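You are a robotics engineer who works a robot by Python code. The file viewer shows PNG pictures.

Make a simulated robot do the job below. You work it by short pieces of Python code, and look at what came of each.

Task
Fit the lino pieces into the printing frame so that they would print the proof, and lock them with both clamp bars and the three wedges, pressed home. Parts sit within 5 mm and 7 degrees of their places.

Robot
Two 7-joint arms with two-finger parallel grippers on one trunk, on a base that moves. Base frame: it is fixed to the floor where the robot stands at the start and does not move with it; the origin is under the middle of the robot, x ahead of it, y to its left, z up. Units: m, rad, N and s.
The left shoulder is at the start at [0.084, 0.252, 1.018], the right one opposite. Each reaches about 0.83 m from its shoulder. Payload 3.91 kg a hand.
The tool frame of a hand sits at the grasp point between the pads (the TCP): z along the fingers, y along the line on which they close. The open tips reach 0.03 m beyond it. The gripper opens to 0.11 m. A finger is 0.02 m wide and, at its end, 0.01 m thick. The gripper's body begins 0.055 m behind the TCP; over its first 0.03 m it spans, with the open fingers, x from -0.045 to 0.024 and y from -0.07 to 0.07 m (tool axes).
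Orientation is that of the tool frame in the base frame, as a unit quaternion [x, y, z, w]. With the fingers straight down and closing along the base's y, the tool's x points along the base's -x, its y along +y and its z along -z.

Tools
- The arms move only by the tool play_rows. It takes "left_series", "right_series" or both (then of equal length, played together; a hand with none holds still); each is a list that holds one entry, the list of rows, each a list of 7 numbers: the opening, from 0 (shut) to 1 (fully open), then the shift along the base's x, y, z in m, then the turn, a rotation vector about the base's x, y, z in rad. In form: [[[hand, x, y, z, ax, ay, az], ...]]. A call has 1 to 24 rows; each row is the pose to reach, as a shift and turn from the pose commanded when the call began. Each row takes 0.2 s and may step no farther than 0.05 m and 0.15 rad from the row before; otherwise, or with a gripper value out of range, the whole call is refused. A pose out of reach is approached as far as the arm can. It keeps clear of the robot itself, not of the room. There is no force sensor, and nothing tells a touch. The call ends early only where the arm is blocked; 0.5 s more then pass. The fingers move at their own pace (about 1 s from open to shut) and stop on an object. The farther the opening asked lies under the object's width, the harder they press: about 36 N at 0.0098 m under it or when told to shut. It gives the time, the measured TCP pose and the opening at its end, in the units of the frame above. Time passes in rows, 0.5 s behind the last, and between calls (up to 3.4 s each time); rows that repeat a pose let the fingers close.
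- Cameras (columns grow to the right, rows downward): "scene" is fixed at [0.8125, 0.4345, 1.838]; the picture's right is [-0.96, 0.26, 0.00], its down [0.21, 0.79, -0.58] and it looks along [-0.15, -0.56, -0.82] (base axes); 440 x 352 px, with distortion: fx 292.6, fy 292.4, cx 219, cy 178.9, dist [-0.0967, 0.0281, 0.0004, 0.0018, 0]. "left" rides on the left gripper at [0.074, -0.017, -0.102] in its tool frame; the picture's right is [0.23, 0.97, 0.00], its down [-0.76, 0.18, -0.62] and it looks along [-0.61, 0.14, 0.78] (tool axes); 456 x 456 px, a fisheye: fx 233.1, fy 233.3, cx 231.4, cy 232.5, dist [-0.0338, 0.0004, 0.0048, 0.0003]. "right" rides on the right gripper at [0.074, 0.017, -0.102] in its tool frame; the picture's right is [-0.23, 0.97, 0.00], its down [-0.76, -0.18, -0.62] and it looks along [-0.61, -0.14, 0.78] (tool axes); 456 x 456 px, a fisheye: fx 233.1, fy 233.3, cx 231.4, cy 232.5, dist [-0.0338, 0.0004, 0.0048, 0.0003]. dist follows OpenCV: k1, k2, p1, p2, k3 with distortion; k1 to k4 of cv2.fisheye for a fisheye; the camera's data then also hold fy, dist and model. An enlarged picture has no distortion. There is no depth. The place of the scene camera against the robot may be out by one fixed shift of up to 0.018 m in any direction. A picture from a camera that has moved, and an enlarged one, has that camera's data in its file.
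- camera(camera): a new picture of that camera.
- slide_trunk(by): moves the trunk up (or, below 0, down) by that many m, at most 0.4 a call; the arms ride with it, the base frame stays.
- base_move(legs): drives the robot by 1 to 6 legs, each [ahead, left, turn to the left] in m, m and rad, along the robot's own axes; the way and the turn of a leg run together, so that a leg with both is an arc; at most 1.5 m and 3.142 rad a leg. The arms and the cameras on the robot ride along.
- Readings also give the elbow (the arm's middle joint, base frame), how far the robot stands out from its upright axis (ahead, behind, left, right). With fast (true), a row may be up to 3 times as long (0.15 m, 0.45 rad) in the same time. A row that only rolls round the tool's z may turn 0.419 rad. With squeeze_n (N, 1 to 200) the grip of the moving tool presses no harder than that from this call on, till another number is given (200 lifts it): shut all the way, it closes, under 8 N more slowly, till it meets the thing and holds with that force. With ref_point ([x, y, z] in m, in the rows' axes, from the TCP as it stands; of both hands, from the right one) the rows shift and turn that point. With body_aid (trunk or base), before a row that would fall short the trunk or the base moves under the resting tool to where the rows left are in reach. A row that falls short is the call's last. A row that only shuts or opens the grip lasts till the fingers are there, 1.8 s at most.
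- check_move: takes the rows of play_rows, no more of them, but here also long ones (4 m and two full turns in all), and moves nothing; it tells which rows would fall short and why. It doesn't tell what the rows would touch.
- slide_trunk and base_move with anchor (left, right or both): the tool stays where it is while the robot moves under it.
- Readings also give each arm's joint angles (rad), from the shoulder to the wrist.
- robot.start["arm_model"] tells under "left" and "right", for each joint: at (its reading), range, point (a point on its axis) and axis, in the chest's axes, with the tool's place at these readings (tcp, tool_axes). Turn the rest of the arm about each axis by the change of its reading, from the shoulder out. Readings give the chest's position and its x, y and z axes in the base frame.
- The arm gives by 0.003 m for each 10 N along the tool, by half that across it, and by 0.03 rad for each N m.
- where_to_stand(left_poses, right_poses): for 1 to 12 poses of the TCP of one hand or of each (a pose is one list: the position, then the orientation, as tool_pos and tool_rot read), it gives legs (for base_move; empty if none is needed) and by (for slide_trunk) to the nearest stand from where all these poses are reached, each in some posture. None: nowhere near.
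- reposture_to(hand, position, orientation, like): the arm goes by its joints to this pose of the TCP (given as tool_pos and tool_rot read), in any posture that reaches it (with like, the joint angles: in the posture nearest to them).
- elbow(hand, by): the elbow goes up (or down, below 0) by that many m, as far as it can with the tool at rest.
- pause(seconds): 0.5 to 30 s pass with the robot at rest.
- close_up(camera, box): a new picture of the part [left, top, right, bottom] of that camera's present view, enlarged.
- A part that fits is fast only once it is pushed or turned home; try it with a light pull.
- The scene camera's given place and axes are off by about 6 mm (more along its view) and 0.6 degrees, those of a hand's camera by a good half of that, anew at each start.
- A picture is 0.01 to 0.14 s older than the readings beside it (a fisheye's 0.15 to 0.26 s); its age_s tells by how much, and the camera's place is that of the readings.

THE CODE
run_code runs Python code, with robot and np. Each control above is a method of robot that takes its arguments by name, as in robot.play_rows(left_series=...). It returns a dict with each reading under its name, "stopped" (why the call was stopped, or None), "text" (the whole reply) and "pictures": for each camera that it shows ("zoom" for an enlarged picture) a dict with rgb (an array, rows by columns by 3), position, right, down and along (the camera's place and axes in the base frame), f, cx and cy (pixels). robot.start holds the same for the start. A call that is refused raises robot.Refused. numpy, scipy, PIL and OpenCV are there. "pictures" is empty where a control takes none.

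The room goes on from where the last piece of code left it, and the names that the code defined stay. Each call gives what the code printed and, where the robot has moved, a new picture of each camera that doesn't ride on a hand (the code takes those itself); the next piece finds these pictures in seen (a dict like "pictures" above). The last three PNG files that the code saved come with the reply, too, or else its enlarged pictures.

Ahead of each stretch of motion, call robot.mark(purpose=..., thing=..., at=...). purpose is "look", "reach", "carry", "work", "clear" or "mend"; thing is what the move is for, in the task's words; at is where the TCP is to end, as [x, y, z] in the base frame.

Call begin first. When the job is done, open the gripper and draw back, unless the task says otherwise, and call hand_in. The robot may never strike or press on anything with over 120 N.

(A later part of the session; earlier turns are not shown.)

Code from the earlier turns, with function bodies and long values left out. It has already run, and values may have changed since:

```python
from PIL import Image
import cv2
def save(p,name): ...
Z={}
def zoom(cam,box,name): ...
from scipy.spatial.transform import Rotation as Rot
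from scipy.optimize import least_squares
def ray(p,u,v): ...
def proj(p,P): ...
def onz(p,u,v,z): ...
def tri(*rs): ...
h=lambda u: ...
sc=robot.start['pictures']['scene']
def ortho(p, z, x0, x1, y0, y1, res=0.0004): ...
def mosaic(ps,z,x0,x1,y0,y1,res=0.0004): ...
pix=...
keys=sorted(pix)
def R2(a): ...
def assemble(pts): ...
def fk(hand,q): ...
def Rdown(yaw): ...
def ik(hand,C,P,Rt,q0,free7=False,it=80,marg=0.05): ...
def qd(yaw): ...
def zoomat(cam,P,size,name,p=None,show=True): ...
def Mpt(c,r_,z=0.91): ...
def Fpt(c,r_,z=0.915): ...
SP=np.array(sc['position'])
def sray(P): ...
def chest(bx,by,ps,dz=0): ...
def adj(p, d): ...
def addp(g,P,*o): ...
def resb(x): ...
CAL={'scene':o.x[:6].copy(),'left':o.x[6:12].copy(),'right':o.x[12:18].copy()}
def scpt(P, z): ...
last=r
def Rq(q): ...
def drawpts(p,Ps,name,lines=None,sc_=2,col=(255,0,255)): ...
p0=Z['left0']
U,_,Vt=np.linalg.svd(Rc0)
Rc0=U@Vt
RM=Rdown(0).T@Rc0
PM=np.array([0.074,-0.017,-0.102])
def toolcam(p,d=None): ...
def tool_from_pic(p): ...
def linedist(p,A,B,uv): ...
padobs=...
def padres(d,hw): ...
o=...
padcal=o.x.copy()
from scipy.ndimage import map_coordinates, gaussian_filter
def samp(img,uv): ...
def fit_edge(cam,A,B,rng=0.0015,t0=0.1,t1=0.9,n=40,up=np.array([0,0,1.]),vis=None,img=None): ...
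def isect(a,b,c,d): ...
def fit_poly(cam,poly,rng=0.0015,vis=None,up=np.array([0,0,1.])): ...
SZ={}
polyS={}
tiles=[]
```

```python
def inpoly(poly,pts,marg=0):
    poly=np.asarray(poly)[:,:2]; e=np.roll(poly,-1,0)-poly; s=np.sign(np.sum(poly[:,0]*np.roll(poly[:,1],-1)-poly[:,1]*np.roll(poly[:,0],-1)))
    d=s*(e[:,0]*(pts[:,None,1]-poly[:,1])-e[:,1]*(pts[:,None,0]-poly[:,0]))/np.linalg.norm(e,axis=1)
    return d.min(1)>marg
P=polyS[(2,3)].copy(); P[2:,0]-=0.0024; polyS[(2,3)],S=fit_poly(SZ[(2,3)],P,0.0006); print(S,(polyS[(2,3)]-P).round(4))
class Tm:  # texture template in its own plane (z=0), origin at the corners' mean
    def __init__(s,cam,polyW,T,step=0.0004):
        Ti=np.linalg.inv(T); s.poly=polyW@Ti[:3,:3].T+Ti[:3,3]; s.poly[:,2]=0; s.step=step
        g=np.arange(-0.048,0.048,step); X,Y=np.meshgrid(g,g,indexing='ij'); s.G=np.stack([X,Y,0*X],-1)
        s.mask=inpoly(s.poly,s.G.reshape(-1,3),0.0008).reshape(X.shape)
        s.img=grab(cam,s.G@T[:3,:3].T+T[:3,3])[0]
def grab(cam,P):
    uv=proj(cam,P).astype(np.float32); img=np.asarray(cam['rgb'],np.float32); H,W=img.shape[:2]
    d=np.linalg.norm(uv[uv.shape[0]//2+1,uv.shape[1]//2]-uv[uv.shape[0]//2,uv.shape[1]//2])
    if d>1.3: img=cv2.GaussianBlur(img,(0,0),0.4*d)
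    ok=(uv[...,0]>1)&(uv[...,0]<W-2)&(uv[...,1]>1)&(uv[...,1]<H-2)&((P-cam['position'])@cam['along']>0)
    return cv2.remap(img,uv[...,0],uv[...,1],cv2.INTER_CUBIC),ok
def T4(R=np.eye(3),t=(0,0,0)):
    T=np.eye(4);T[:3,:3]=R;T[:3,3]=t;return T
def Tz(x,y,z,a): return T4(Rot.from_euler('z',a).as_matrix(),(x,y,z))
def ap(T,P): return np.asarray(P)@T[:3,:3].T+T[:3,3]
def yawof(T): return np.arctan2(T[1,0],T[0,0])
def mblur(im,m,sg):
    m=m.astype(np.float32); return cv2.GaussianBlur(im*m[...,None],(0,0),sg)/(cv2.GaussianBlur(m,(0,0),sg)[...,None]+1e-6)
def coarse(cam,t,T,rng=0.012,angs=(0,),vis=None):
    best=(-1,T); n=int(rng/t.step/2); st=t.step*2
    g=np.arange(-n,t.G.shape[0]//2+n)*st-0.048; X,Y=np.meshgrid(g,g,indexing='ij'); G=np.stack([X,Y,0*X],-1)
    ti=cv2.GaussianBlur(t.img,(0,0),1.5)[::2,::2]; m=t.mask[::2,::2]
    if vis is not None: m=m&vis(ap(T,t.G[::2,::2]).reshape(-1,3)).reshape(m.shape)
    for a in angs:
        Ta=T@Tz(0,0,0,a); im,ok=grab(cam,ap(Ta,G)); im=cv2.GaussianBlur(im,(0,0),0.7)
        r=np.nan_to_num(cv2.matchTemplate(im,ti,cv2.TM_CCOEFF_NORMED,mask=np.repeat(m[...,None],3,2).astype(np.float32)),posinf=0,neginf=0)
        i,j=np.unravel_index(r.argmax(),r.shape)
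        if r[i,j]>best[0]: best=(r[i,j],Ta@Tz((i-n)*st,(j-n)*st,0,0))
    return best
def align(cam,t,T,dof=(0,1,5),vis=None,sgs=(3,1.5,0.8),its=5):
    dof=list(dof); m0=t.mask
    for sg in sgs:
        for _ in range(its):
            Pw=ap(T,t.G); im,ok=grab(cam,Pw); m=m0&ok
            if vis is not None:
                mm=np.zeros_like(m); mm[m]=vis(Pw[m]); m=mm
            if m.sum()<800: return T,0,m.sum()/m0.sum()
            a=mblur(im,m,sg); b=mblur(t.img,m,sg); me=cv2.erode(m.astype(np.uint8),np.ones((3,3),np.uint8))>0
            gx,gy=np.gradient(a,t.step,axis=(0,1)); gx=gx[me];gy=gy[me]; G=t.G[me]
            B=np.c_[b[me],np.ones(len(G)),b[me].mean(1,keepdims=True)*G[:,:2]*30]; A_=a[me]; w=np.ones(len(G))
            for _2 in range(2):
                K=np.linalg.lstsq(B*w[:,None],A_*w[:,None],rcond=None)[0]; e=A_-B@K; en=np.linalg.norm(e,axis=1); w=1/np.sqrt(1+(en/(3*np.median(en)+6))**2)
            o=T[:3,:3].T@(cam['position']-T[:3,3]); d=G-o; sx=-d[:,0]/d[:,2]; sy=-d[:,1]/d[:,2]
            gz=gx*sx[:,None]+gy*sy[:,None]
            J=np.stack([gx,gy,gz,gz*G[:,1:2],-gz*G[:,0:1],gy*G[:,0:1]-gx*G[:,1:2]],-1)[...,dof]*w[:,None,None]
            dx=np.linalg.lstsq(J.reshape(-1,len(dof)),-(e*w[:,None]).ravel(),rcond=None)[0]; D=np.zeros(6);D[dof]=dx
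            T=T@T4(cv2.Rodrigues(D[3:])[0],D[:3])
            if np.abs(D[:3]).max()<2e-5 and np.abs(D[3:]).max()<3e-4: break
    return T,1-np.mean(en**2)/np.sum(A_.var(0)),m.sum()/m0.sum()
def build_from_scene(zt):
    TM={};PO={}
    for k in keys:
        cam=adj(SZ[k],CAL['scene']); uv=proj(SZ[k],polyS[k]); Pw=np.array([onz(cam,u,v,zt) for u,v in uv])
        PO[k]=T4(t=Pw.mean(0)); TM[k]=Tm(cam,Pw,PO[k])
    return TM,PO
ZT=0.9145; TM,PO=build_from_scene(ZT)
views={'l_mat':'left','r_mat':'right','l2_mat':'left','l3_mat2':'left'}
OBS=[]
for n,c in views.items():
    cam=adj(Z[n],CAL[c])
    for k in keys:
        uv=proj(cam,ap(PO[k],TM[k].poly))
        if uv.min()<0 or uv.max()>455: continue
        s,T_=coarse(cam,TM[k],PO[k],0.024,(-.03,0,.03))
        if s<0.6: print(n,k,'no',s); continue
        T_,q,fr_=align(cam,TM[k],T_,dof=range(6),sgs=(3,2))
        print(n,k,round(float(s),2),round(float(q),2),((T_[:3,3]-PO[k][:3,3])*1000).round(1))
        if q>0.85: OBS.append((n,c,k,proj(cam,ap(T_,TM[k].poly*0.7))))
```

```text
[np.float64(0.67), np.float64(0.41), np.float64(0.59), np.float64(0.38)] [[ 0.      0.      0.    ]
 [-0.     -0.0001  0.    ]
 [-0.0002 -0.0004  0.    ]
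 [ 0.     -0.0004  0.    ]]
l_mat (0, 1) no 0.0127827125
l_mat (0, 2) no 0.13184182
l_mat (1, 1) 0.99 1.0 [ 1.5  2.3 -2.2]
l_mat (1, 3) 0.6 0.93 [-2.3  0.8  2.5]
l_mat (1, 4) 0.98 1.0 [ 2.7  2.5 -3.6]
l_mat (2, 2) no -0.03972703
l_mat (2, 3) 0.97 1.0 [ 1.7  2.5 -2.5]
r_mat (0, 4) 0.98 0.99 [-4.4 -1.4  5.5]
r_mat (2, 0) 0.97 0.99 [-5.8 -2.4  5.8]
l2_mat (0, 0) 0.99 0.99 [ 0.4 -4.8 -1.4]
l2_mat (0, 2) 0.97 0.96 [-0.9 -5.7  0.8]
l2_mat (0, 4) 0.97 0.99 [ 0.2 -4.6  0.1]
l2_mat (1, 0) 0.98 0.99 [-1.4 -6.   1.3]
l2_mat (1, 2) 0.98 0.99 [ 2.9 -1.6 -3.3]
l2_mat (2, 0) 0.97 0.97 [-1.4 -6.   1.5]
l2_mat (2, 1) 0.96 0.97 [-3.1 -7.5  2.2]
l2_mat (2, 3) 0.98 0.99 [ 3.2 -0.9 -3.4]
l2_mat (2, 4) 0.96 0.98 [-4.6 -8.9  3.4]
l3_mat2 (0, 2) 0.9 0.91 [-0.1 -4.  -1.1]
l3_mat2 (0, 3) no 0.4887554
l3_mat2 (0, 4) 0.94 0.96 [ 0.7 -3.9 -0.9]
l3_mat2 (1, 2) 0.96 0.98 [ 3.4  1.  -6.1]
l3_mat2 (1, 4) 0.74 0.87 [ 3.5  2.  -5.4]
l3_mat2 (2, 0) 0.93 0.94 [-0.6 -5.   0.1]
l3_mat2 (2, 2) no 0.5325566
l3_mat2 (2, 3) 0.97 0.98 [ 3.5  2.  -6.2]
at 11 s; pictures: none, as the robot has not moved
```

```python
FP={'A':(874,667),'B':(141,653),'C':(150,137),'D':(884,151),'a':(179,618),'blk':(779,569),'d':(847,185),'t1':(185,229),'t2':(241,174)}
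FO={('l_fr','left'):dict(A=(64,244),B=(688,363),C=(797,618),d=(315,531),a=(668,379),blk=(199,323),t1=(757,574),t2=(739,592)),
('l2_fr','left'):dict(A=(48,405),B=(682,129),a=(658,174),blk=(165,433),t2=(732,495)),
('r2_fr','right'):dict(B=(629,219),C=(731,456),a=(603,265),blk=(181,611),d=(248,735),t1=(682,440),t2=(649,491)),
('l3_fr','left'):dict(A=(70,446),B=(651,151),D=(279,720),a=(628,197),blk=(179,473),d=(290,696))}
# points are kept as rays of the raw scene camera
PT={}; OB=[]
for n,uv in FP.items(): PT[n]=(Fpt(*uv),'fr')
for (n,c),d in FO.items():
    for f_,uv in d.items(): OB.append((n,c,[f_],h(np.array([uv],float)),1.0))
for k in keys:
    cam=adj(SZ[k],CAL['scene'])
    for j,P in enumerate(ap(PO[k],TM[k].poly*0.7)): PT[(k,j)]=(onz(SZ[k],*proj(cam,P),0.91),'top')
for n,c,k,uv in OBS:
    if (n,k) in [('l_mat',(1,3)),('l3_mat2',(1,4))]: continue
    OB.append((n,c,[(k,j) for j in range(len(uv))],uv,0.8))
RS=np.stack([Z['fr']['right'],Z['fr']['down'],Z['fr']['along']],1)
def bundle():
    stops=sorted({tuple(Z[o_[0]]['position']) for o_ in OB}); names=list(PT); ix={n:i for i,n in enumerate(names)}
    D=np.array([PT[n][0] for n in names]); uvS=proj(Z['fr'],D); fS=Z['fr']
    dS=np.c_[(uvS[:,0]-fS['cx'])/fS['f'],(uvS[:,1]-fS['cy'])/fS['f'],np.ones(len(D))]; isf=np.array([PT[n][1]=='fr' for n in names])
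    def pts(x):
        c=adj(fS,x[:6]); d=dS@np.stack([c['right'],c['down'],c['along']]); z=np.where(isf,x[19],x[18])
        return c['position']+d*((z-c['position'][2])/d[:,2])[:,None]
    def res(x):
        P=pts(x); r=[]; cams={}
        for n,c,ids,uv,sg in OB:
            if n not in cams:
                i=stops.index(tuple(Z[n]['position'])); cams[n]=adj(Z[n],(x[6:12] if c=='left' else x[12:18])+x[21+6*i:27+6*i])
            Q=P[[ix[i] for i in ids]]; s=np.hypot(sg,0.0003*cams[n]['f']/np.linalg.norm(Q.mean(0)-cams[n]['position']))
            r+=list(((proj(cams[n],Q)-uv)/s).ravel())
        r+=list(padres(x[6:12],x[20])/0.7)+[(x[20]-.01)/.0005]
        r+=list(x[:3]/0.011)+list(x[3:6]/0.009)+list(x[6:9]/0.003)+list(x[9:12]/0.005)+list(x[12:15]/0.003)+list(x[15:18]/0.005)
        r+=list((x[21:].reshape(-1,6)/np.array([.0008]*3+[.0015]*3)).ravel())
        return np.array(r)
    o=least_squares(res,np.r_[CAL['scene'],CAL['left'],CAL['right'],ZT,0.905,0.01,np.zeros(6*len(stops))],x_scale=0.002,loss='soft_l1')
    print(o.x[:18].reshape(3,6).round(4),o.x[18:21].round(4),'cost',o.cost,len(o.fun)); print('sd',np.sqrt(np.diag(np.linalg.inv(o.jac.T@o.jac)))[:21].round(4)); print(o.x[21:].reshape(-1,6).round(4))
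    return o,dict(zip(names,pts(o.x)))
o,PW=bundle()
for n in FP: print(n,PW[n].round(4))
```

```text
[[ 0.0013  0.0115  0.0166 -0.0141  0.0019 -0.0055]
 [-0.0019  0.0032 -0.0037 -0.007   0.002  -0.0025]
 [-0.0011 -0.001   0.0031 -0.0001  0.0004 -0.0026]] [0.9065 0.8967 0.0098] cost 22.734792119440485 271
sd [0.0028 0.002  0.0024 0.0015 0.0023 0.0016 0.0002 0.0002 0.0001 0.0014 0.0014 0.0011 0.0018 0.002  0.0023 0.003  0.0031 0.0024 0.0014 0.0015 0.0001]
[[-0.     -0.0002 -0.0001  0.0001  0.0008 -0.0004]
 [ 0.0001 -0.0004  0.0002  0.0008  0.0005 -0.0008]
 [-0.      0.0001  0.0003 -0.0001 -0.0007  0.0002]
 [ 0.0002 -0.0001 -0.0003 -0.0004 -0.0007 -0.0005]
 [-0.0003  0.0007 -0.0001 -0.0011 -0.0011  0.0005]]
A [ 0.6976 -0.7313  0.8967]
B [ 0.7016 -0.4483  0.8967]
C [ 0.9047 -0.4509  0.8967]
D [ 0.8997 -0.7342  0.8967]
a [ 0.7155 -0.4629  0.8967]
blk [ 0.7358 -0.6946  0.8967]
d [ 0.8864 -0.7201  0.8967]
t1 [ 0.8685 -0.4646  0.8967]
t2 [ 0.8902 -0.4862  0.8967]
at 11 s; pictures: none, as the robot has not moved
```

```python
def setcal(o):
    global ZT,ZF
    CAL['scene'],CAL['left'],CAL['right']=o.x[:6].copy(),o.x[6:12].copy(),o.x[12:18].copy(); ZT=o.x[18]; ZF=o.x[19]
setcal(o); TM,PO=build_from_scene(ZT)
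def assemble2():
    # block axes: X up the picture (=0 at the top wall, negative downwards), Y to the left (0 at the left wall)
    uvp={k:np.c_[-TM[k].poly[:,1],-TM[k].poly[:,0]]*1000 for k in keys}
    V,T_,f=assemble(uvp); B={}
    for i,k in enumerate(keys):
        B[k]=Tz(-T_[i,1]/1000,-T_[i,0]/1000,0,-T_[i,2])@T4(t=-TM[k].poly.mean(0))
    return V,B,f
V,BL,f=assemble2(); print(V[...,0].round(1));print(V[...,1].round(1)); print(np.abs(f).max(),f.std())
def frame_from(PW):
    e1=PW['C']-PW['B']+PW['D']-PW['A']; e2=PW['B']-PW['A']+PW['C']-PW['D']
    a=(np.arctan2(e1[1],e1[0])*.2+(np.arctan2(e2[1],e2[0])-np.pi/2)*.28)/.48; R=Rot.from_euler('z',a).as_matrix()
    L={n:R.T@PW[n] for n in FP}; x0=(L['d'][0]+L['t2'][0])/2; y0=(L['a'][1]+L['t1'][1])/2
    F=T4(R,R@[x0,y0,ZF]); return F
FR=frame_from(PW); print(FR[:3,3],np.degrees(yawof(FR)))
for n in FP: print(n,(ap(np.linalg.inv(FR),PW[n])*1000).round(1))
def rawM(c,r_,z): return onz(adj(Z['fr'],CAL['scene']),*proj(Z['fr'],Mpt(c,r_)),z)
def rawF(c,r_,z): return onz(adj(Z['fr'],CAL['scene']),*proj(Z['fr'],Fpt(c,r_)),z)
for uv in [(264,603),(280,603),(360,606),(376,606),(576,611),(592,611),(673,612),(689,612),(827,322),(827,337),(824,417),(824,432)]: print('rib',(ap(np.linalg.inv(FR),rawF(*uv,ZF))*1000).round(1))
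zoomat('scene',Mpt(1000,390),40,'w1',p=sc); zoomat('scene',Mpt(470,550),60,'w2',p=sc);
```

```text
[[  0.   39.1  86.  137.2 186.9 228.5]
 [  0.1  46.6  85.1 135.2 177.8 228.5]
 [  0.   45.7  97.2 138.6 179.6 228.5]
 [ -0.   40.3  86.3 143.  185.  228.5]]
[[  0.    0.   -0.   -0.   -0.   -0. ]
 [ 49.4  49.2  54.4  49.8  48.4  44.9]
 [ 96.7  94.6  91.9  98.9 102.1 103.5]
 [149.1 149.1 149.1 149.1 149.1 149.1]]
0.5893870755825716 0.1509729880110459
[ 0.89033764 -0.46525367  0.89669158] -0.855731146854465
A [-188.7 -268.9    0. ]
B [-189.    14.2    0. ]
C [14.1 14.6  0. ]
D [  13.4 -268.8    0. ]
a [-174.9   -0.3    0. ]
blk [-151.1 -231.6    0. ]
d [  -0.2 -254.8   -0. ]
t1 [-21.8   0.3   0. ]
t2 [  0.2 -21.    0. ]
rib [-168.3  -33.1   -0. ]
rib [-168.2  -39.3    0. ]
rib [-168.8  -70.3    0. ]
rib [-168.6  -76.5    0. ]
rib [-169.1 -153.7    0. ]
rib [-169.  -159.9    0. ]
rib [-168.7 -191.1    0. ]
rib [-168.6 -197.3    0. ]
rib [ -53.9 -248.2    0. ]
rib [ -59.8 -248.3    0. ]
rib [ -91.2 -247.8   -0. ]
rib [ -97.  -247.9    0. ]
at 11 s; pictures: w1.png, w2.png
```

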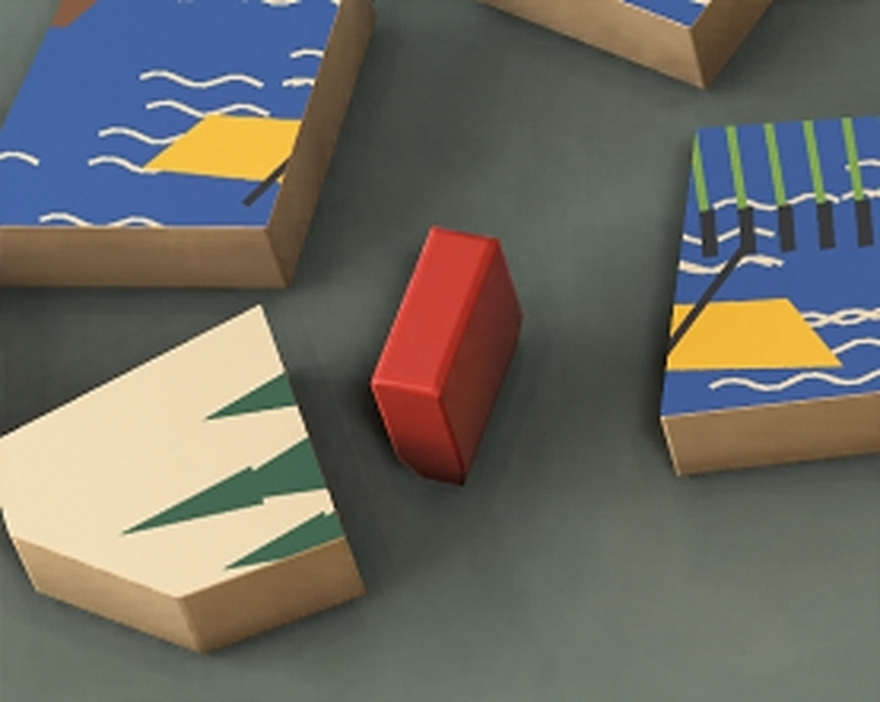

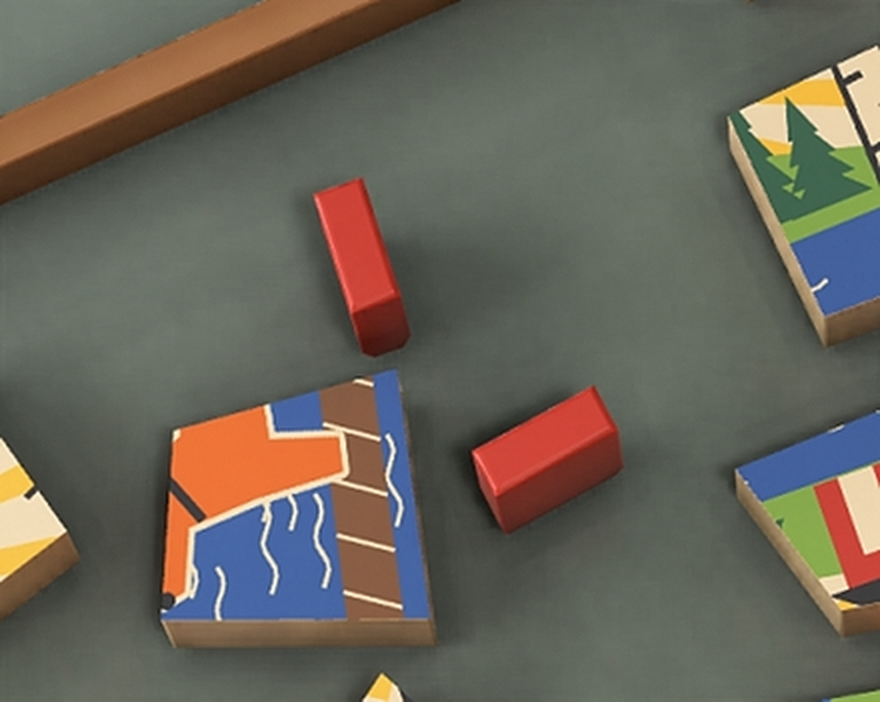

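```python
def C(n):
    c='scene' if np.allclose(Z[n]['position'],SP,atol=1e-3) else ('right' if n[0]=='r' and n[1] in '_0123k' else 'left')
    return adj(Z[n],CAL[c])
def tr2(*o): return tri(*[ray(C(n),h(u),h(v)) for n,u,v in o])
print('wedge',tr2(('w1',433,228),('l2_mat',365,556)),tr2(('w1',372,383),('l2_mat',413,555)),tr2(('w2',314,195),('l2_mat',775,350)))
print('piece bottom',tr2(('m2',477,238),('r_mat',452,439)),tr2(('m1',847,505),('r_mat',775,635)))
print('bar top',tr2(('m3',372,189),('l2_mat',607,267)))
ZW=ZT+0.008; ZB=ZT-0.004
WP=[np.array([onz(C('w1'),h(u),h(v),ZW) for u,v in [(372,383),(440,392),(499,238),(433,228)]]),
    np.array([onz(C('w2'),h(u),h(v),ZW) for u,v in [(314,195),(362,179),(398,293),(351,311)]]),
    np.array([onz(C('w2'),h(u),h(v),ZW) for u,v in [(472,452),(595,386),(617,428),(494,496)]])]
BP={'short':np.array([rawM(c,r_,ZB) for c,r_ in [(194,50),(576,49),(576,79),(193,80)]]),'long':np.array([rawM(c,r_,ZB) for c,r_ in [(615,139),(646,133),(761,708),(731,714)]])}
for w in WP+list(BP.values()): print(w.mean(0).round(4),(np.linalg.norm(w-np.roll(w,1,0),axis=1)*1000).round(1))
def com(poly):
    x,y=poly[:,0],poly[:,1];x1,y1=np.roll(x,-1),np.roll(y,-1);c=x*y1-x1*y
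    return np.array([((x+x1)*c).sum(),((y+y1)*c).sum(),0])/(3*c.sum())
def pdist(A,B):
    def d(A,B):
        e=np.roll(B,-1,0)-B; t=np.clip(((A[:,None]-B)*e).sum(-1)/(e*e).sum(-1),0,1); return np.linalg.norm(A[:,None]-B-t[...,None]*e,axis=-1).min()
    A=A[:,:2];B=B[:,:2]
    if cv2.intersectConvexConvex((A*1000).astype(np.float32),(B*1000).astype(np.float32))[0]>0: return -0.001
    return min(d(A,B),d(B,A))
def grip(k,axis):
    # grip frame in the block's axes: origin between the pads, yaw of the tool (0: closing along Y), width
    P=ap(BL[k],TM[k].poly); e=lambda i:(P[i],P[(i+1)%len(P)])
    if axis=='u': E=[e(1),e(3)]
    else: E=[e(0),e(2)]
    d0=(E[0][1]-E[0][0]);d1=(E[1][0]-E[1][1]);d0=d0/np.linalg.norm(d0);d1=d1/np.linalg.norm(d1)
    t=(d0+d1)/np.linalg.norm(d0+d1); n=np.array([-t[1],t[0],0]); ang=np.arccos(d0@d1); c=com(P)
    def span(s):
        o=c+s*t; return [ (isect(a,b,o,o+n)-o)@n for a,b in E]
    W=lambda s:abs(span(s)[0]-span(s)[1]); sg=np.sign(W(.01)-W(-.01))
    s=-sg*min(0.006,np.degrees(ang)*0.0006)
    lo=max(min((a-c)@t,(b-c)@t) for a,b in E)+0.010; hi=min(max((a-c)@t,(b-c)@t) for a,b in E)-0.010; s=np.clip(s,lo,hi)
    sp=span(s+sg*0.01); g=c+s*t+n*np.mean(sp); yaw=np.arctan2(n[1],n[0])-np.pi/2
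    yaw=(yaw+np.pi/2)%np.pi-np.pi/2 if axis=='u' else yaw%np.pi
    return Tz(g[0],g[1],0,yaw),abs(sp[0]-sp[1]),np.degrees(ang)
def fingers(G,w): return [ap(G,[[x,s*y,0] for x,y in [(-.01,w/2),(.01,w/2),(.01,w/2+.011),(-.01,w/2+.011)]]) for s in(1,-1)]
for i,k in enumerate(keys):
    s=''
    for ax in 'uv':
        G,w,ang=grip(k,ax); Gw=PO[k]@np.linalg.inv(BL[k])@G
        obst=[ap(PO[j],TM[j].poly) for j in keys[i+1:]]+WP+list(BP.values())
        cl=min(pdist(f,o_) for f in fingers(Gw,w+0.012) for o_ in obst)
        s+=' | %s w %.1f ang %.1f clear %.1f placeyaw %.0f turn %.0f'%(ax,w*1000,ang,cl*1000,np.degrees(yawof(G)),np.degrees(yawof(BL[k])))
    print(k,PO[k][:2,3].round(3),s)
```

```text
wedge (array([ 0.87933695, -0.12664456,  0.91946555]), [0.0005, 0.0005]) (array([ 0.89306767, -0.10059068,  0.91909637]), [0.0005, 0.0005]) (array([0.8399047 , 0.05513787, 0.91972821]), [0.0002, 0.0002])
piece bottom (array([ 0.72247984, -0.16287494,  0.8854004 ]), [0.0004, 0.0004]) (array([ 0.80398657, -0.08336984,  0.88685809]), [0.0005, 0.0005])
bar top (array([ 0.75784345, -0.01859488,  0.90583316]), [0.0, 0.0])
[ 0.881  -0.1138  0.9145] [29.8 11.3 29.5 11.2]
[0.8328 0.067  0.9145] [29.3 11.4 28.9 11.1]
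[0.8012 0.1223 0.9145] [11.1 30.4 10.8 30.4]
[1.0094 0.1267 0.9025] [ 11.8 149.1  11.8 149.5]
[0.8688 0.0079 0.9025] [229.8  12.3 229.7  11.9]
(0, 0) [ 0.93  -0.099]  | u w 45.2 ang 7.4 clear 5.8 placeyaw 5 turn -9 | v w 49.3 ang 0.6 clear -1.0 placeyaw 90 turn -9
(0, 1) [0.852 0.195]  | u w 43.2 ang 10.0 clear 16.0 placeyaw 4 turn -44 | v w 52.2 ang 8.4 clear 16.4 placeyaw 86 turn -44
(0, 2) [0.941 0.099]  | u w 50.7 ang 1.6 clear 18.0 placeyaw -1 turn -115 | v w 52.8 ang 5.1 clear 23.9 placeyaw 93 turn -115
(0, 3) [0.947 0.191]  | u w 46.6 ang 8.0 clear 35.3 placeyaw -7 turn 28 | v w 49.4 ang 2.0 clear 15.5 placeyaw 91 turn 28
(0, 4) [ 0.736 -0.191]  | u w 46.8 ang 10.5 clear 29.7 placeyaw -5 turn 112 | v w 47.0 ang 4.0 clear 42.9 placeyaw 92 turn 112
(1, 0) [ 0.834 -0.194]  | u w 45.7 ang 0.4 clear 21.8 placeyaw -0 turn 131 | v w 46.3 ang 2.1 clear 21.9 placeyaw 91 turn 131
(1, 1) [0.732 0.154]  | u w 45.9 ang 19.3 clear 12.6 placeyaw 8 turn -94 | v w 41.8 ang 11.0 clear -1.0 placeyaw 88 turn -94
(1, 2) [ 0.738 -0.076]  | u w 46.2 ang 13.5 clear 14.4 placeyaw 11 turn 5 | v w 44.8 ang 14.8 clear 25.9 placeyaw 88 turn 5
(1, 3) [0.749 0.212]  | u w 41.8 ang 2.3 clear 57.0 placeyaw 3 turn -171 | v w 51.8 ang 5.5 clear 60.0 placeyaw 89 turn -171
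(1, 4) [0.714 0.078]  | u w 50.0 ang 2.0 clear 38.1 placeyaw 1 turn 82 | v w 56.9 ang 4.7 clear 13.8 placeyaw 91 turn 82
(2, 0) [ 0.821 -0.113]  | u w 43.7 ang 5.6 clear 11.0 placeyaw -3 turn -80 | v w 53.7 ang 3.2 clear 50.5 placeyaw 91 turn -80
(2, 1) [ 0.919 -0.174]  | u w 49.0 ang 5.3 clear 20.3 placeyaw -8 turn -72 | v w 56.2 ang 3.4 clear 30.9 placeyaw 91 turn -72
(2, 2) [0.859 0.12 ]  | u w 50.6 ang 16.2 clear 11.0 placeyaw -3 turn 4 | v w 54.9 ang 8.9 clear -1.0 placeyaw 85 turn 4
(2, 3) [ 0.708 -0.005]  | u w 41.5 ang 1.5 clear 37.0 placeyaw 6 turn 176 | v w 49.2 ang 4.5 clear 5.4 placeyaw 88 turn 176
(2, 4) [ 0.994 -0.141]  | u w 46.9 ang 6.3 clear 67.0 placeyaw 3 turn -82 | v w 46.3 ang 2.0 clear 96.5 placeyaw 89 turn -82
at 11 s; pictures: none, as the robot has not moved
```

```python
pt,Rt=tool_from_pic(robot.camera(camera='left')['pictures']['left'])
CMD=dict(p=(pt+np.array(last['left_tool_pos']))/2,yaw=np.arctan2(-Rt[1,0],-Rt[0,0]),g=1.0); print(CMD)
LOG=[]
def rounded(W,rad):
    W=[np.array(w,float) for w in W]; out=[W[0]]
    for i in range(1,len(W)-1):
        a,b,c=W[i-1:i+2]; la,lc=np.linalg.norm(a-b),np.linalg.norm(c-b)
        A=b+(a-b)*min(rad/la,.5 if i>1 else .6); B=b+(c-b)*min(rad/lc,.5 if i<len(W)-2 else .6)
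        out+=[(1-t)**2*A+2*t*(1-t)*b+t*t*B for t in np.linspace(0,1,12)]
    out.append(W[-1]); out=np.array(out); s=np.r_[0,np.cumsum(np.linalg.norm(np.diff(out,axis=0),axis=1))]
    u=np.linspace(0,s[-1],300); return np.stack([np.interp(u,s,out[:,i]) for i in range(3)],1)
def travel(W,y0,y1,g0,g1,rad=0.06,v=0.047,w=0.145,ramp=2.0):
    # rows (g,x,y,z,yaw), absolute; yaw and grip change with the level part of the way
    P=rounded(W,rad); dh=np.linalg.norm(np.diff(P[:,:2],axis=0),axis=1); ds=np.linalg.norm(np.diff(P,axis=0),axis=1)
    f=np.r_[0,np.cumsum(dh+1e-4*ds)]; f/=f[-1]; Y=y0+(y1-y0)*f
    c=np.r_[0,np.cumsum(np.maximum(ds/v,np.abs(np.diff(Y))/w))]; n=int(np.ceil(c[-1]+ramp))
    while True:
        t=np.arange(n)+.5; sp=np.minimum(1,np.minimum(t,n-t)/ramp)
        if sp.sum()>=c[-1]: break
        n+=1
    u=np.cumsum(sp)/sp.sum()*c[-1]; F=np.interp(u,c,f)
    return [[g0+(g1-g0)*min(1,F[i]*2.5)]+[np.interp(u[i],c,P[:,j]) for j in range(3)]+[np.interp(u[i],c,Y)] for i in range(n)]
def rel(rows): return [[float(np.clip(r_[0],0,1)),*[float(x) for x in np.array(r_[1:4])-CMD['p']],0.,0.,float(r_[4]-CMD['yaw'])] for r_ in rows]
def play(rows,quiet=False,**kw):
    global last
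    nch=int(np.ceil(len(rows)/24)); sz=int(np.ceil(len(rows)/nch))
    for i in range(0,len(rows),sz):
        ch=rows[i:i+sz]; r=robot.play_rows(left_series=[rel(ch)],**kw); last=r
        CMD.update(p=np.array(ch[-1][1:4]),yaw=ch[-1][4],g=ch[-1][0])
        R=Rq(r['left_tool_rot']); er=Rot.from_matrix(R@Rdown(CMD['yaw']).T).as_rotvec(); LOG.append((CMD['p'].copy(),CMD['yaw'],np.array(r['left_tool_pos']),er))
        if not quiet or r['stopped']: print('t',r['time'],'n',len(ch),'cmd',CMD['p'].round(4),'err mm',((np.array(r['left_tool_pos'])-CMD['p'])*1000).round(1),'rot',er.round(3),'w',r['left_grip_width'],'q',np.round(r['left_joint angles'],2),'elb',np.round(r['left_elbow'],2),'chest z',r['chest position'][2])
        if r['stopped'] or 'short' in r['text']: print(r['text']); raise RuntimeError('stopped')
    return r
def chk(rows):
    idx=np.unique(np.linspace(0,len(rows)-1,min(24,len(rows))).round().astype(int)); t=robot.check_move(left_series=[rel([rows[i] for i in idx])])['text']
    if t!='every row is in reach': print(t); return False
    return True
DEPTH=0.006
GR={k:grip(k,'u') for k in keys}
def pickpose(k,near=0.0):
    G,w,_=GR[k]; Gw=PO[k]@np.linalg.inv(BL[k])@G; y=yawof(Gw); y=near+(y-near+np.pi)%(2*np.pi)-np.pi
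    return Gw[:3,3]+[0,0,0.03-DEPTH],y,w
k=(0,0); p,y,w=pickpose(k); hov=p+[0,0,0.035]
rows=travel([CMD['p'],hov+[-0.02,-0.03,0.07],hov],CMD['yaw'],y,1.0,(w+0.013)/0.11)
print(len(rows),chk(rows))
robot.mark(purpose='reach',thing='lino piece with the cut corner',at=p.tolist())
play(rows)
def look(P,size,name,show=True):
    q=zoomat('left',P,size,name,show=show); return adj(q,CAL['left'])
cam=look(PO[k][:3,3],130,'h00'); drawpts(cam,[],'h00.png',lines=[ap(PO[j],TM[j].poly) for j in keys[:1]])
p_=robot.camera(camera='left')['pictures']['left']; Z['left4']=p_; Image.fromarray(p_['rgb']).resize((912,912),Image.LANCZOS).save('left4.png')
```

```text
{'p': array([ 0.55185372, -0.53167857,  1.296202  ]), 'yaw': np.float64(-0.7506762086098085), 'g': 1.0}
17 True
t 14.9 n 17 cmd [ 0.9246 -0.0998  0.9655] err mm [-2.1 -0.4 -0.7] rot [ 0.002 -0.004  0.006] w 0.0579 q [ 2.12  1.74 -1.7   1.65  1.54 -1.57  0.92] elb [0.66 0.07 1.16] chest z 1.1719
at 15 s; pictures: scene, h00.png, left4.png
```

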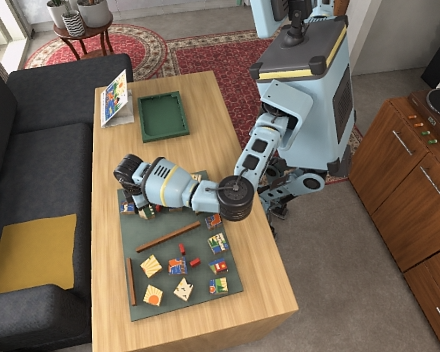

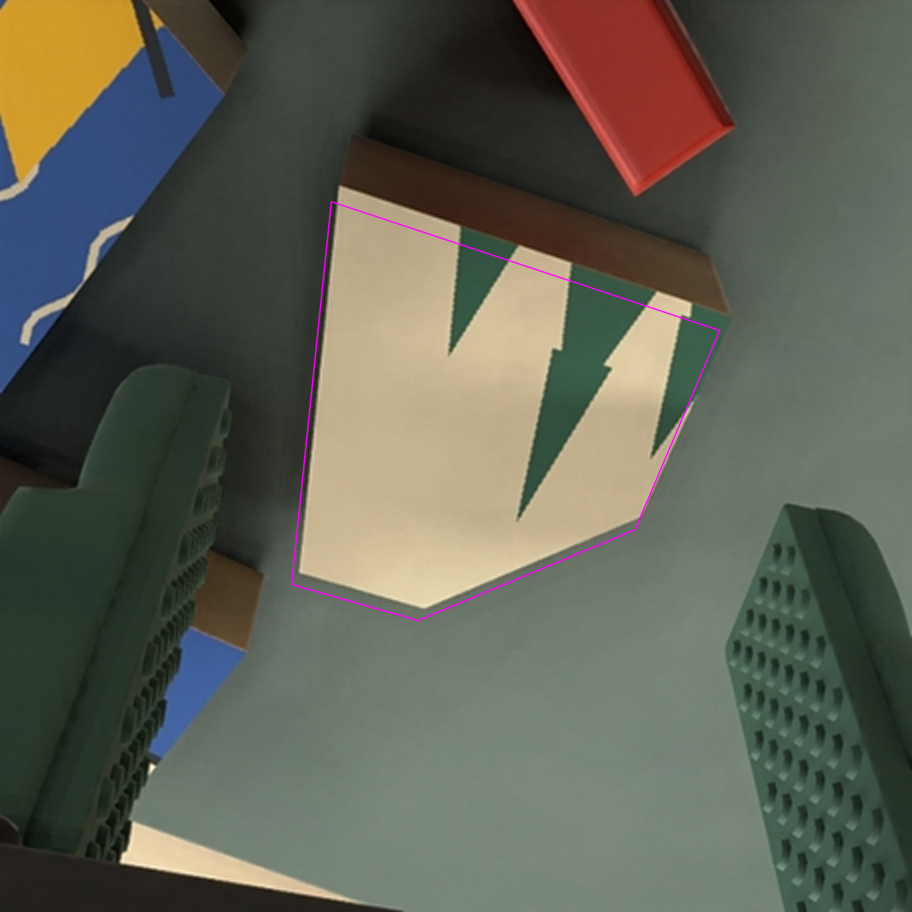

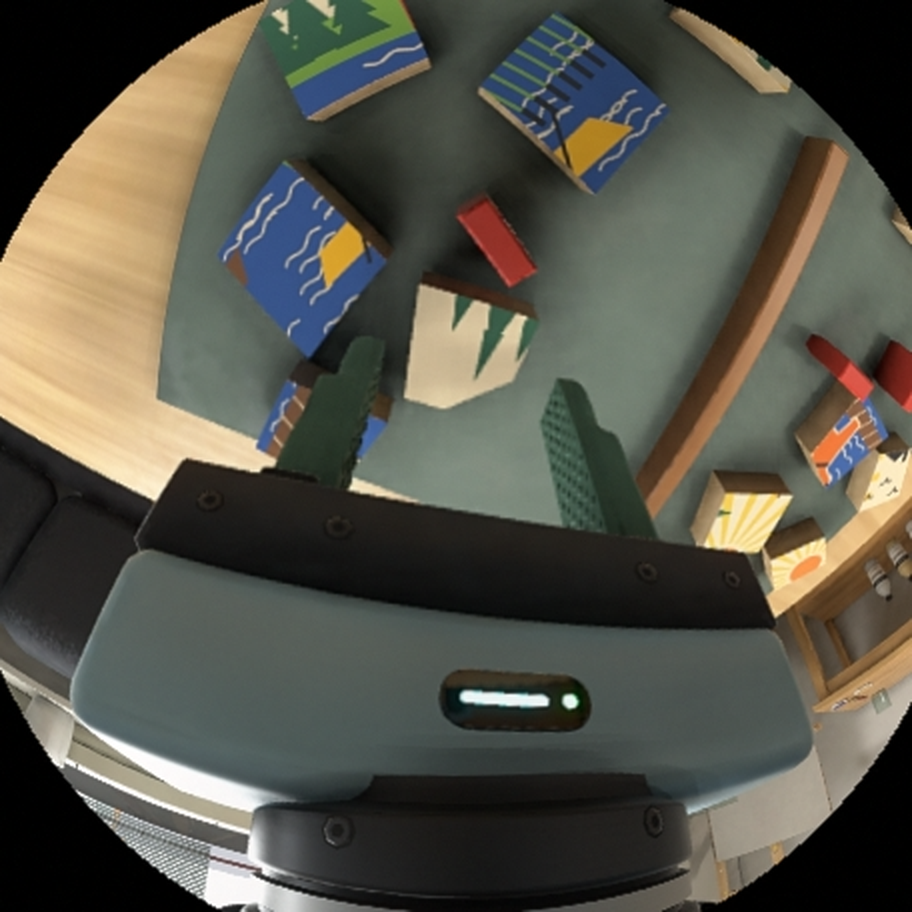

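```python
def mkvis(raw,w,extra=None):
    pt,Rt=tool_from_pic(raw); o=toolcam(raw)['position']
    boxes=[([-.0115,w/2-.001,-.06],[.0115,w/2+.012,.0312]),([-.0115,-w/2-.012,-.06],[.0115,-w/2+.001,.0312]),
           ([-.013,w/2,-.06],[.013,w/2+.018,.012]),([-.013,-w/2-.018,-.06],[.013,-w/2,.012]),([-.05,-.08,-.09],[.026,.08,-.054])]+(extra or [])
    def vis(P):
        Q=(P-pt)@Rt; d=Q-o; d=np.where(np.abs(d)<1e-9,1e-9,d); ok=np.ones(len(P),bool)
        for lo,hi in boxes:
            t0=(np.array(lo)-o)/d;t1=(np.array(hi)-o)/d; a=np.minimum(t0,t1).max(1);b=np.maximum(t0,t1).min(1); ok&=~((a<b)&(a<1)&(b>0))
        return ok
    return vis
def addview(tag,ks,w,rng=0.005):
    raw=robot.camera(camera='left')['pictures']['left']; vis=mkvis(raw,w)
    for k in ks:
        uv=proj(adj(raw,CAL['left']),ap(PO[k],TM[k].poly))
        if np.linalg.norm(uv.mean(0)-232)>225 or vis(ap(PO[k],TM[k].G[TM[k].mask][::7])).mean()<0.7: continue
        n='%s_%d%d'%(tag,*k); q=zoomat('left',PO[k][:3,3],max(76,np.ptp(uv,axis=0).max()*1.2),n,p=raw,show=False); cam=adj(q,CAL['left'])
        s,T_=coarse(cam,TM[k],PO[k],rng,vis=vis); T_,qq,fr_=align(cam,TM[k],T_,dof=range(6),sgs=(3,2),vis=vis)
        print(n,round(float(s),2),round(float(qq),3),round(fr_,2),((T_[:3,3]-PO[k][:3,3])*1000).round(1),Rot.from_matrix(T_[:3,:3]).as_rotvec().round(3))
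        if qq>0.9: OB.append((n,'left',[(k,j) for j in range(len(TM[k].poly))],proj(cam,ap(T_,TM[k].poly*0.7)),0.8))
addview('v4',keys,last['left_grip_width'])
o,PW=bundle(); setcal(o); TM,PO=build_from_scene(ZT); V,BL,f=assemble2(); FR=frame_from(PW); print(V[3,5],FR[:3,3])
pt,Rt=tool_from_pic(Z['left4']); print(pt-CMD['p'],Rot.from_matrix(Rt@Rdown(CMD['yaw']).T).as_rotvec())
```

```text
v4_00 0.93 0.95 0.99 [-2.   0.3 -1.8] [0.093 0.083 0.007]
v4_01 0.98 0.996 1.0 [-2.9  0.   0.4] [0.001 0.001 0.004]
v4_10 0.97 0.997 1.0 [-1.7 -0.4 -0.3] [-0.008 -0.005  0.004]
v4_20 0.97 0.994 1.0 [-2.  -0.2 -0. ] [0.013 0.003 0.001]
v4_21 0.98 0.995 1.0 [-1.9 -0.2 -0.2] [-0.002 -0.002  0.002]
v4_22 0.96 0.962 1.0 [-2.9  0.1  0.3] [0.    0.002 0.003]
[[ 0.0039  0.0127  0.0198 -0.0124  0.0003 -0.0053]
 [-0.0018  0.0033 -0.0037 -0.0066  0.0015 -0.0027]
 [-0.0013 -0.001   0.0028  0.0008  0.0004 -0.003 ]] [0.9069 0.8974 0.0098] cost 38.85728992470824 327
sd [0.0021 0.0016 0.0017 0.0014 0.0019 0.0013 0.0002 0.0002 0.0001 0.0013 0.0011 0.001  0.0018 0.0019 0.0022 0.003  0.003  0.0023 0.0008 0.0009 0.0001]
[[-0.     -0.0001 -0.0002  0.      0.0009 -0.0004]
 [-0.0002 -0.0006  0.0004  0.0014  0.0003 -0.0011]
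 [-0.0001  0.0001  0.0003  0.     -0.0008  0.0001]
 [ 0.0002 -0.0002 -0.0004 -0.0002 -0.0003 -0.0014]
 [-0.0003  0.0005 -0.0004 -0.0009 -0.0007 -0.0002]
 [-0.0001  0.0004  0.0001 -0.0001 -0.0022  0.0005]]
[227.88508693 148.68626089] [ 0.88901173 -0.46498996  0.8973577 ]
[-0.00105719 -0.00037998 -0.00191142] [ 0.00230254 -0.00140792  0.00316319]
at 15 s; pictures: 114_zoom.png, 115_zoom.png, 116_zoom.png
```

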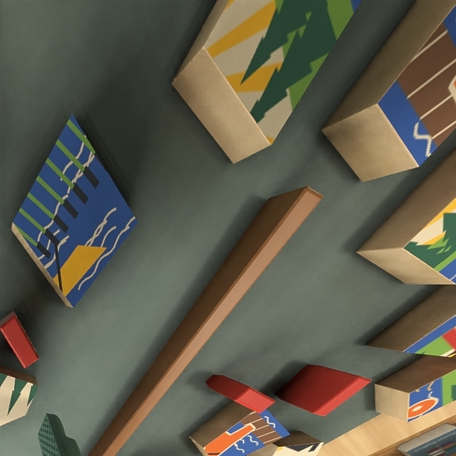

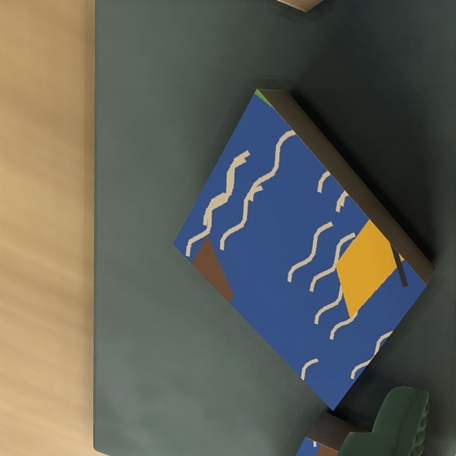

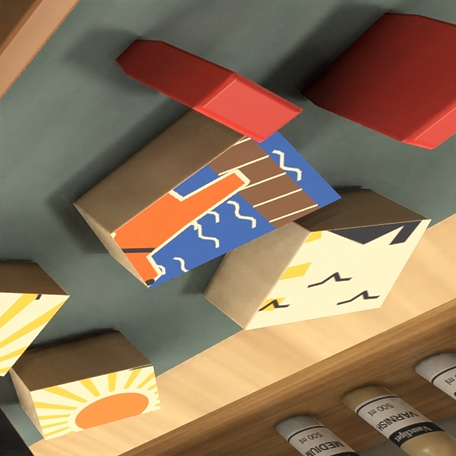

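```python
OB[:]=[o_ for o_ in OB if o_[0]!='v4_00']
o,PW=bundle(); setcal(o); TM,PO=build_from_scene(ZT); V,BL,f=assemble2(); FR=frame_from(PW); print(V[3,5],FR[:3,3]); TS=dict(TM)
BIAS=[]  # measured minus commanded TCP, one entry a stop
def here():
    raw=robot.camera(camera='left')['pictures']['left']; pt,Rt=tool_from_pic(raw); return raw,pt,Rt
def toolyaw(Rt): return np.arctan2(Rt[0,1]*-1-Rt[1,0],Rt[1,1]-Rt[0,0])
def wrap(a): return (a+np.pi)%(2*np.pi)-np.pi
def prepick(k,use_scale=True):
    global V,BL
    raw,pt,Rt=here(); vis=mkvis(raw,last['left_grip_width']); BIAS.append(pt-CMD['p'])
    n='h%d%d'%k; q=zoomat('left',PO[k][:3,3],115,n,p=raw,show=False); cam=adj(q,CAL['left'])
    s,T_=coarse(cam,TS[k],PO[k],0.006,vis=vis); T3,q3,fr_=align(cam,TS[k],T_,vis=vis); T4_,q4,_=align(cam,TS[k],T3,dof=(0,1,2,5),vis=vis,sgs=(1.5,1))
    T_=T4_ if use_scale and abs(T4_[2,3]-ZT)<0.0025 else T3
    P,S=fit_poly(cam,ap(T_,TS[k].poly),0.0009,vis=vis); P,S=fit_poly(cam,P,0.0004,vis=vis)
    dl=(ap(np.linalg.inv(T_),P)-TS[k].poly)[:,:2]*1000
    print(k,'q',round(float(q3),3),round(float(q4),3),'vis',round(fr_,2),'d3',((T3-PO[k])[:3,3]*1000).round(1),'d4',((T4_-PO[k])[:3,3]*1000).round(1),'bias',(BIAS[-1]*1000).round(1),'edge',np.round(S,2),'dpoly',dl.round(1).tolist())
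    if np.abs(dl).max()>1.3: print('outline kept from the scene camera'); P=ap(T_,TS[k].poly)
    TM[k]=Tm(cam,P,T_); V,BL,f=assemble2(); GR[k]=grip(k,'u'); G,w,_=GR[k]
    Gw=T_@np.linalg.inv(BL[k])@G; tgt=Gw[:3,3]+[0,0,0.03-DEPTH]
    p=CMD['p']+(tgt-pt); y=CMD['yaw']+wrap(yawof(Gw)-toolyaw(Rt))
    drawpts(cam,[],'pick.png',lines=[P]+[f_ for f_ in fingers(Gw,CMD['g']*0.11)])
    print('grip cmd',p.round(4),'move',((p-CMD['p'])*1000).round(1),np.degrees(y-CMD['yaw']).round(1),'w',round(w,4))
    return p,y,w,min(q3,q4)
p,y,w,qq=prepick((0,0),use_scale=False)
```

```text
[[ 0.0047  0.0119  0.0196 -0.0133 -0.0004 -0.005 ]
 [-0.0018  0.0033 -0.0037 -0.0063  0.0016 -0.0026]
 [-0.0011 -0.0011  0.0028  0.0007  0.0001 -0.0029]] [0.907  0.8972 0.0098] cost 26.38672397056564 317
sd [0.0021 0.0016 0.0017 0.0014 0.0018 0.0013 0.0002 0.0002 0.0001 0.0013 0.0011 0.001  0.0018 0.002  0.0022 0.003  0.003  0.0023 0.0008 0.0009 0.0001]
[[-0.     -0.0002 -0.0002  0.      0.0008 -0.0004]
 [-0.0002 -0.0006  0.0005  0.0012  0.0004 -0.0011]
 [-0.0001  0.0001  0.0003  0.     -0.0008  0.0001]
 [ 0.0002 -0.0002 -0.0005 -0.0003 -0.0004 -0.0013]
 [-0.0003  0.0005 -0.0004 -0.001  -0.0007 -0.0002]
 [-0.      0.0004  0.0002  0.0001 -0.002   0.0006]]
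[227.97218366 148.72270683] [ 0.88914503 -0.46511082  0.89717835]
(0, 0) q 0.951 0.951 vis 1.0 d3 [-0.6  0.4  0. ] d4 [-0.9  0.1  0.8] bias [-1.1 -0.4 -1.9] edge [0.74 0.82 0.65 0.56 0.74] dpoly [[0.1, -0.1], [0.1, 0.1], [0.2, -0.0], [-0.0, 0.4], [0.4, -0.4]]
grip cmd [ 0.9233 -0.0995  0.9329] move [ -1.4   0.3 -32.6] -0.9 w 0.0454
at 15 s; pictures: pick.png
```

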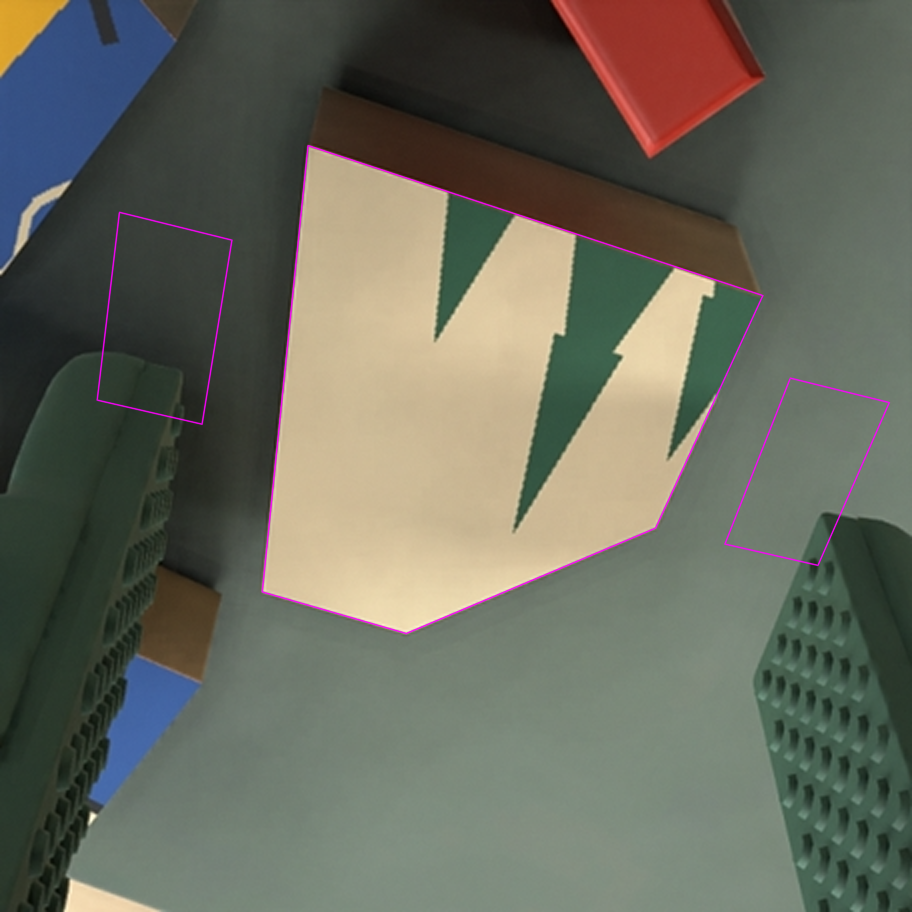

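```python
def line(p0,y0,p1,y1,g,fr=(0.25,0.65,0.92,1.0),early=1.5):
    p0=np.array(p0);p1=np.array(p1); out=[]
    for f_ in fr:
        fh=min(1,f_*early); q=p0+(p1-p0)*np.array([fh,fh,f_]); out.append([g,*q,y0+(y1-y0)*fh])
    return out
def graspRows(p,y): return line(CMD['p'],CMD['yaw'],p,y,CMD['g'],fr=(0.3,0.72,0.96,1.0,1.0))+[[0.0,*p,y]]
robot.mark(purpose='reach',thing='lino piece with the cut corner',at=p.tolist())
play(graspRows(p,y),squeeze_n=15)
def inhand(k,name='ih',raw=None,dofs=(0,1,2,5)):
    if raw is None: raw,pt,Rt=here()
    else: pt,Rt=tool_from_pic(raw)
    TT=T4(Rt,pt); G,w,_=GR[k]
    # nominal: tool = grip frame turned over
    N=np.linalg.inv(G@T4(np.diag([-1.,1,-1]),(0,0,0.03-DEPTH)))@BL[k]
    vis=mkvis(raw,last['left_grip_width']+0.002); q=zoomat('left',(TT@N)[:3,3],125,name,p=raw,show=False); cam=adj(q,CAL['left'])
    s,T_=coarse(cam,TM[k],TT@N,0.005,(-.12,-.06,0,.06,.12),vis=vis); T_,q4,fr_=align(cam,TM[k],T_,dof=dofs,vis=vis); T6,q6,_=align(cam,TM[k],T_,dof=range(6),vis=vis,sgs=(1.5,0.8))
    out=[]
    for T2,qq in((T_,q4),(T6,q6)):
        D=np.linalg.inv(N)@np.linalg.inv(TT)@T2; out.append('q %.3f d %s rot %s'%(qq,(D[:3,3]*1000).round(2),np.degrees(Rot.from_matrix(D[:3,:3]).as_rotvec()).round(2)))
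    print('in hand',k,'vis',round(fr_,2),' | '.join(out))
    drawpts(cam,[],name+'.png',lines=[ap(T6,TM[k].poly)])
    return np.linalg.inv(TT)@T_,np.linalg.inv(TT)@T6,q6
H4,H6,qq=inhand((0,0)); raw,pt,Rt=here(); print(pt-CMD['p'],(T4(Rt,pt)@H4)[:3,3],PO[(0,0)][:3,3])
```

```text
t 17.2 n 6 cmd [ 0.9233 -0.0995  0.9329] err mm [ 0.1 -0.7  1.5] rot [ 0.004 -0.004  0.003] w 0.0437 q [ 2.07  1.73 -1.76  1.64  1.55 -1.47  0.9 ] elb [0.67 0.06 1.16] chest z 1.1719
in hand (0, 0) vis 1.0 q 0.934 d [-1.07  0.22 -2.59] rot [-0.   -0.    0.51] | q 0.939 d [-0.3   0.76 -4.8 ] rot [4.79 0.72 0.71]
[ 0.0003409   0.00075403 -0.00017599] [ 0.92837724 -0.09723285  0.90613448] [ 0.92865358 -0.09905161  0.90698102]
at 17 s; pictures: scene, ih.png
```

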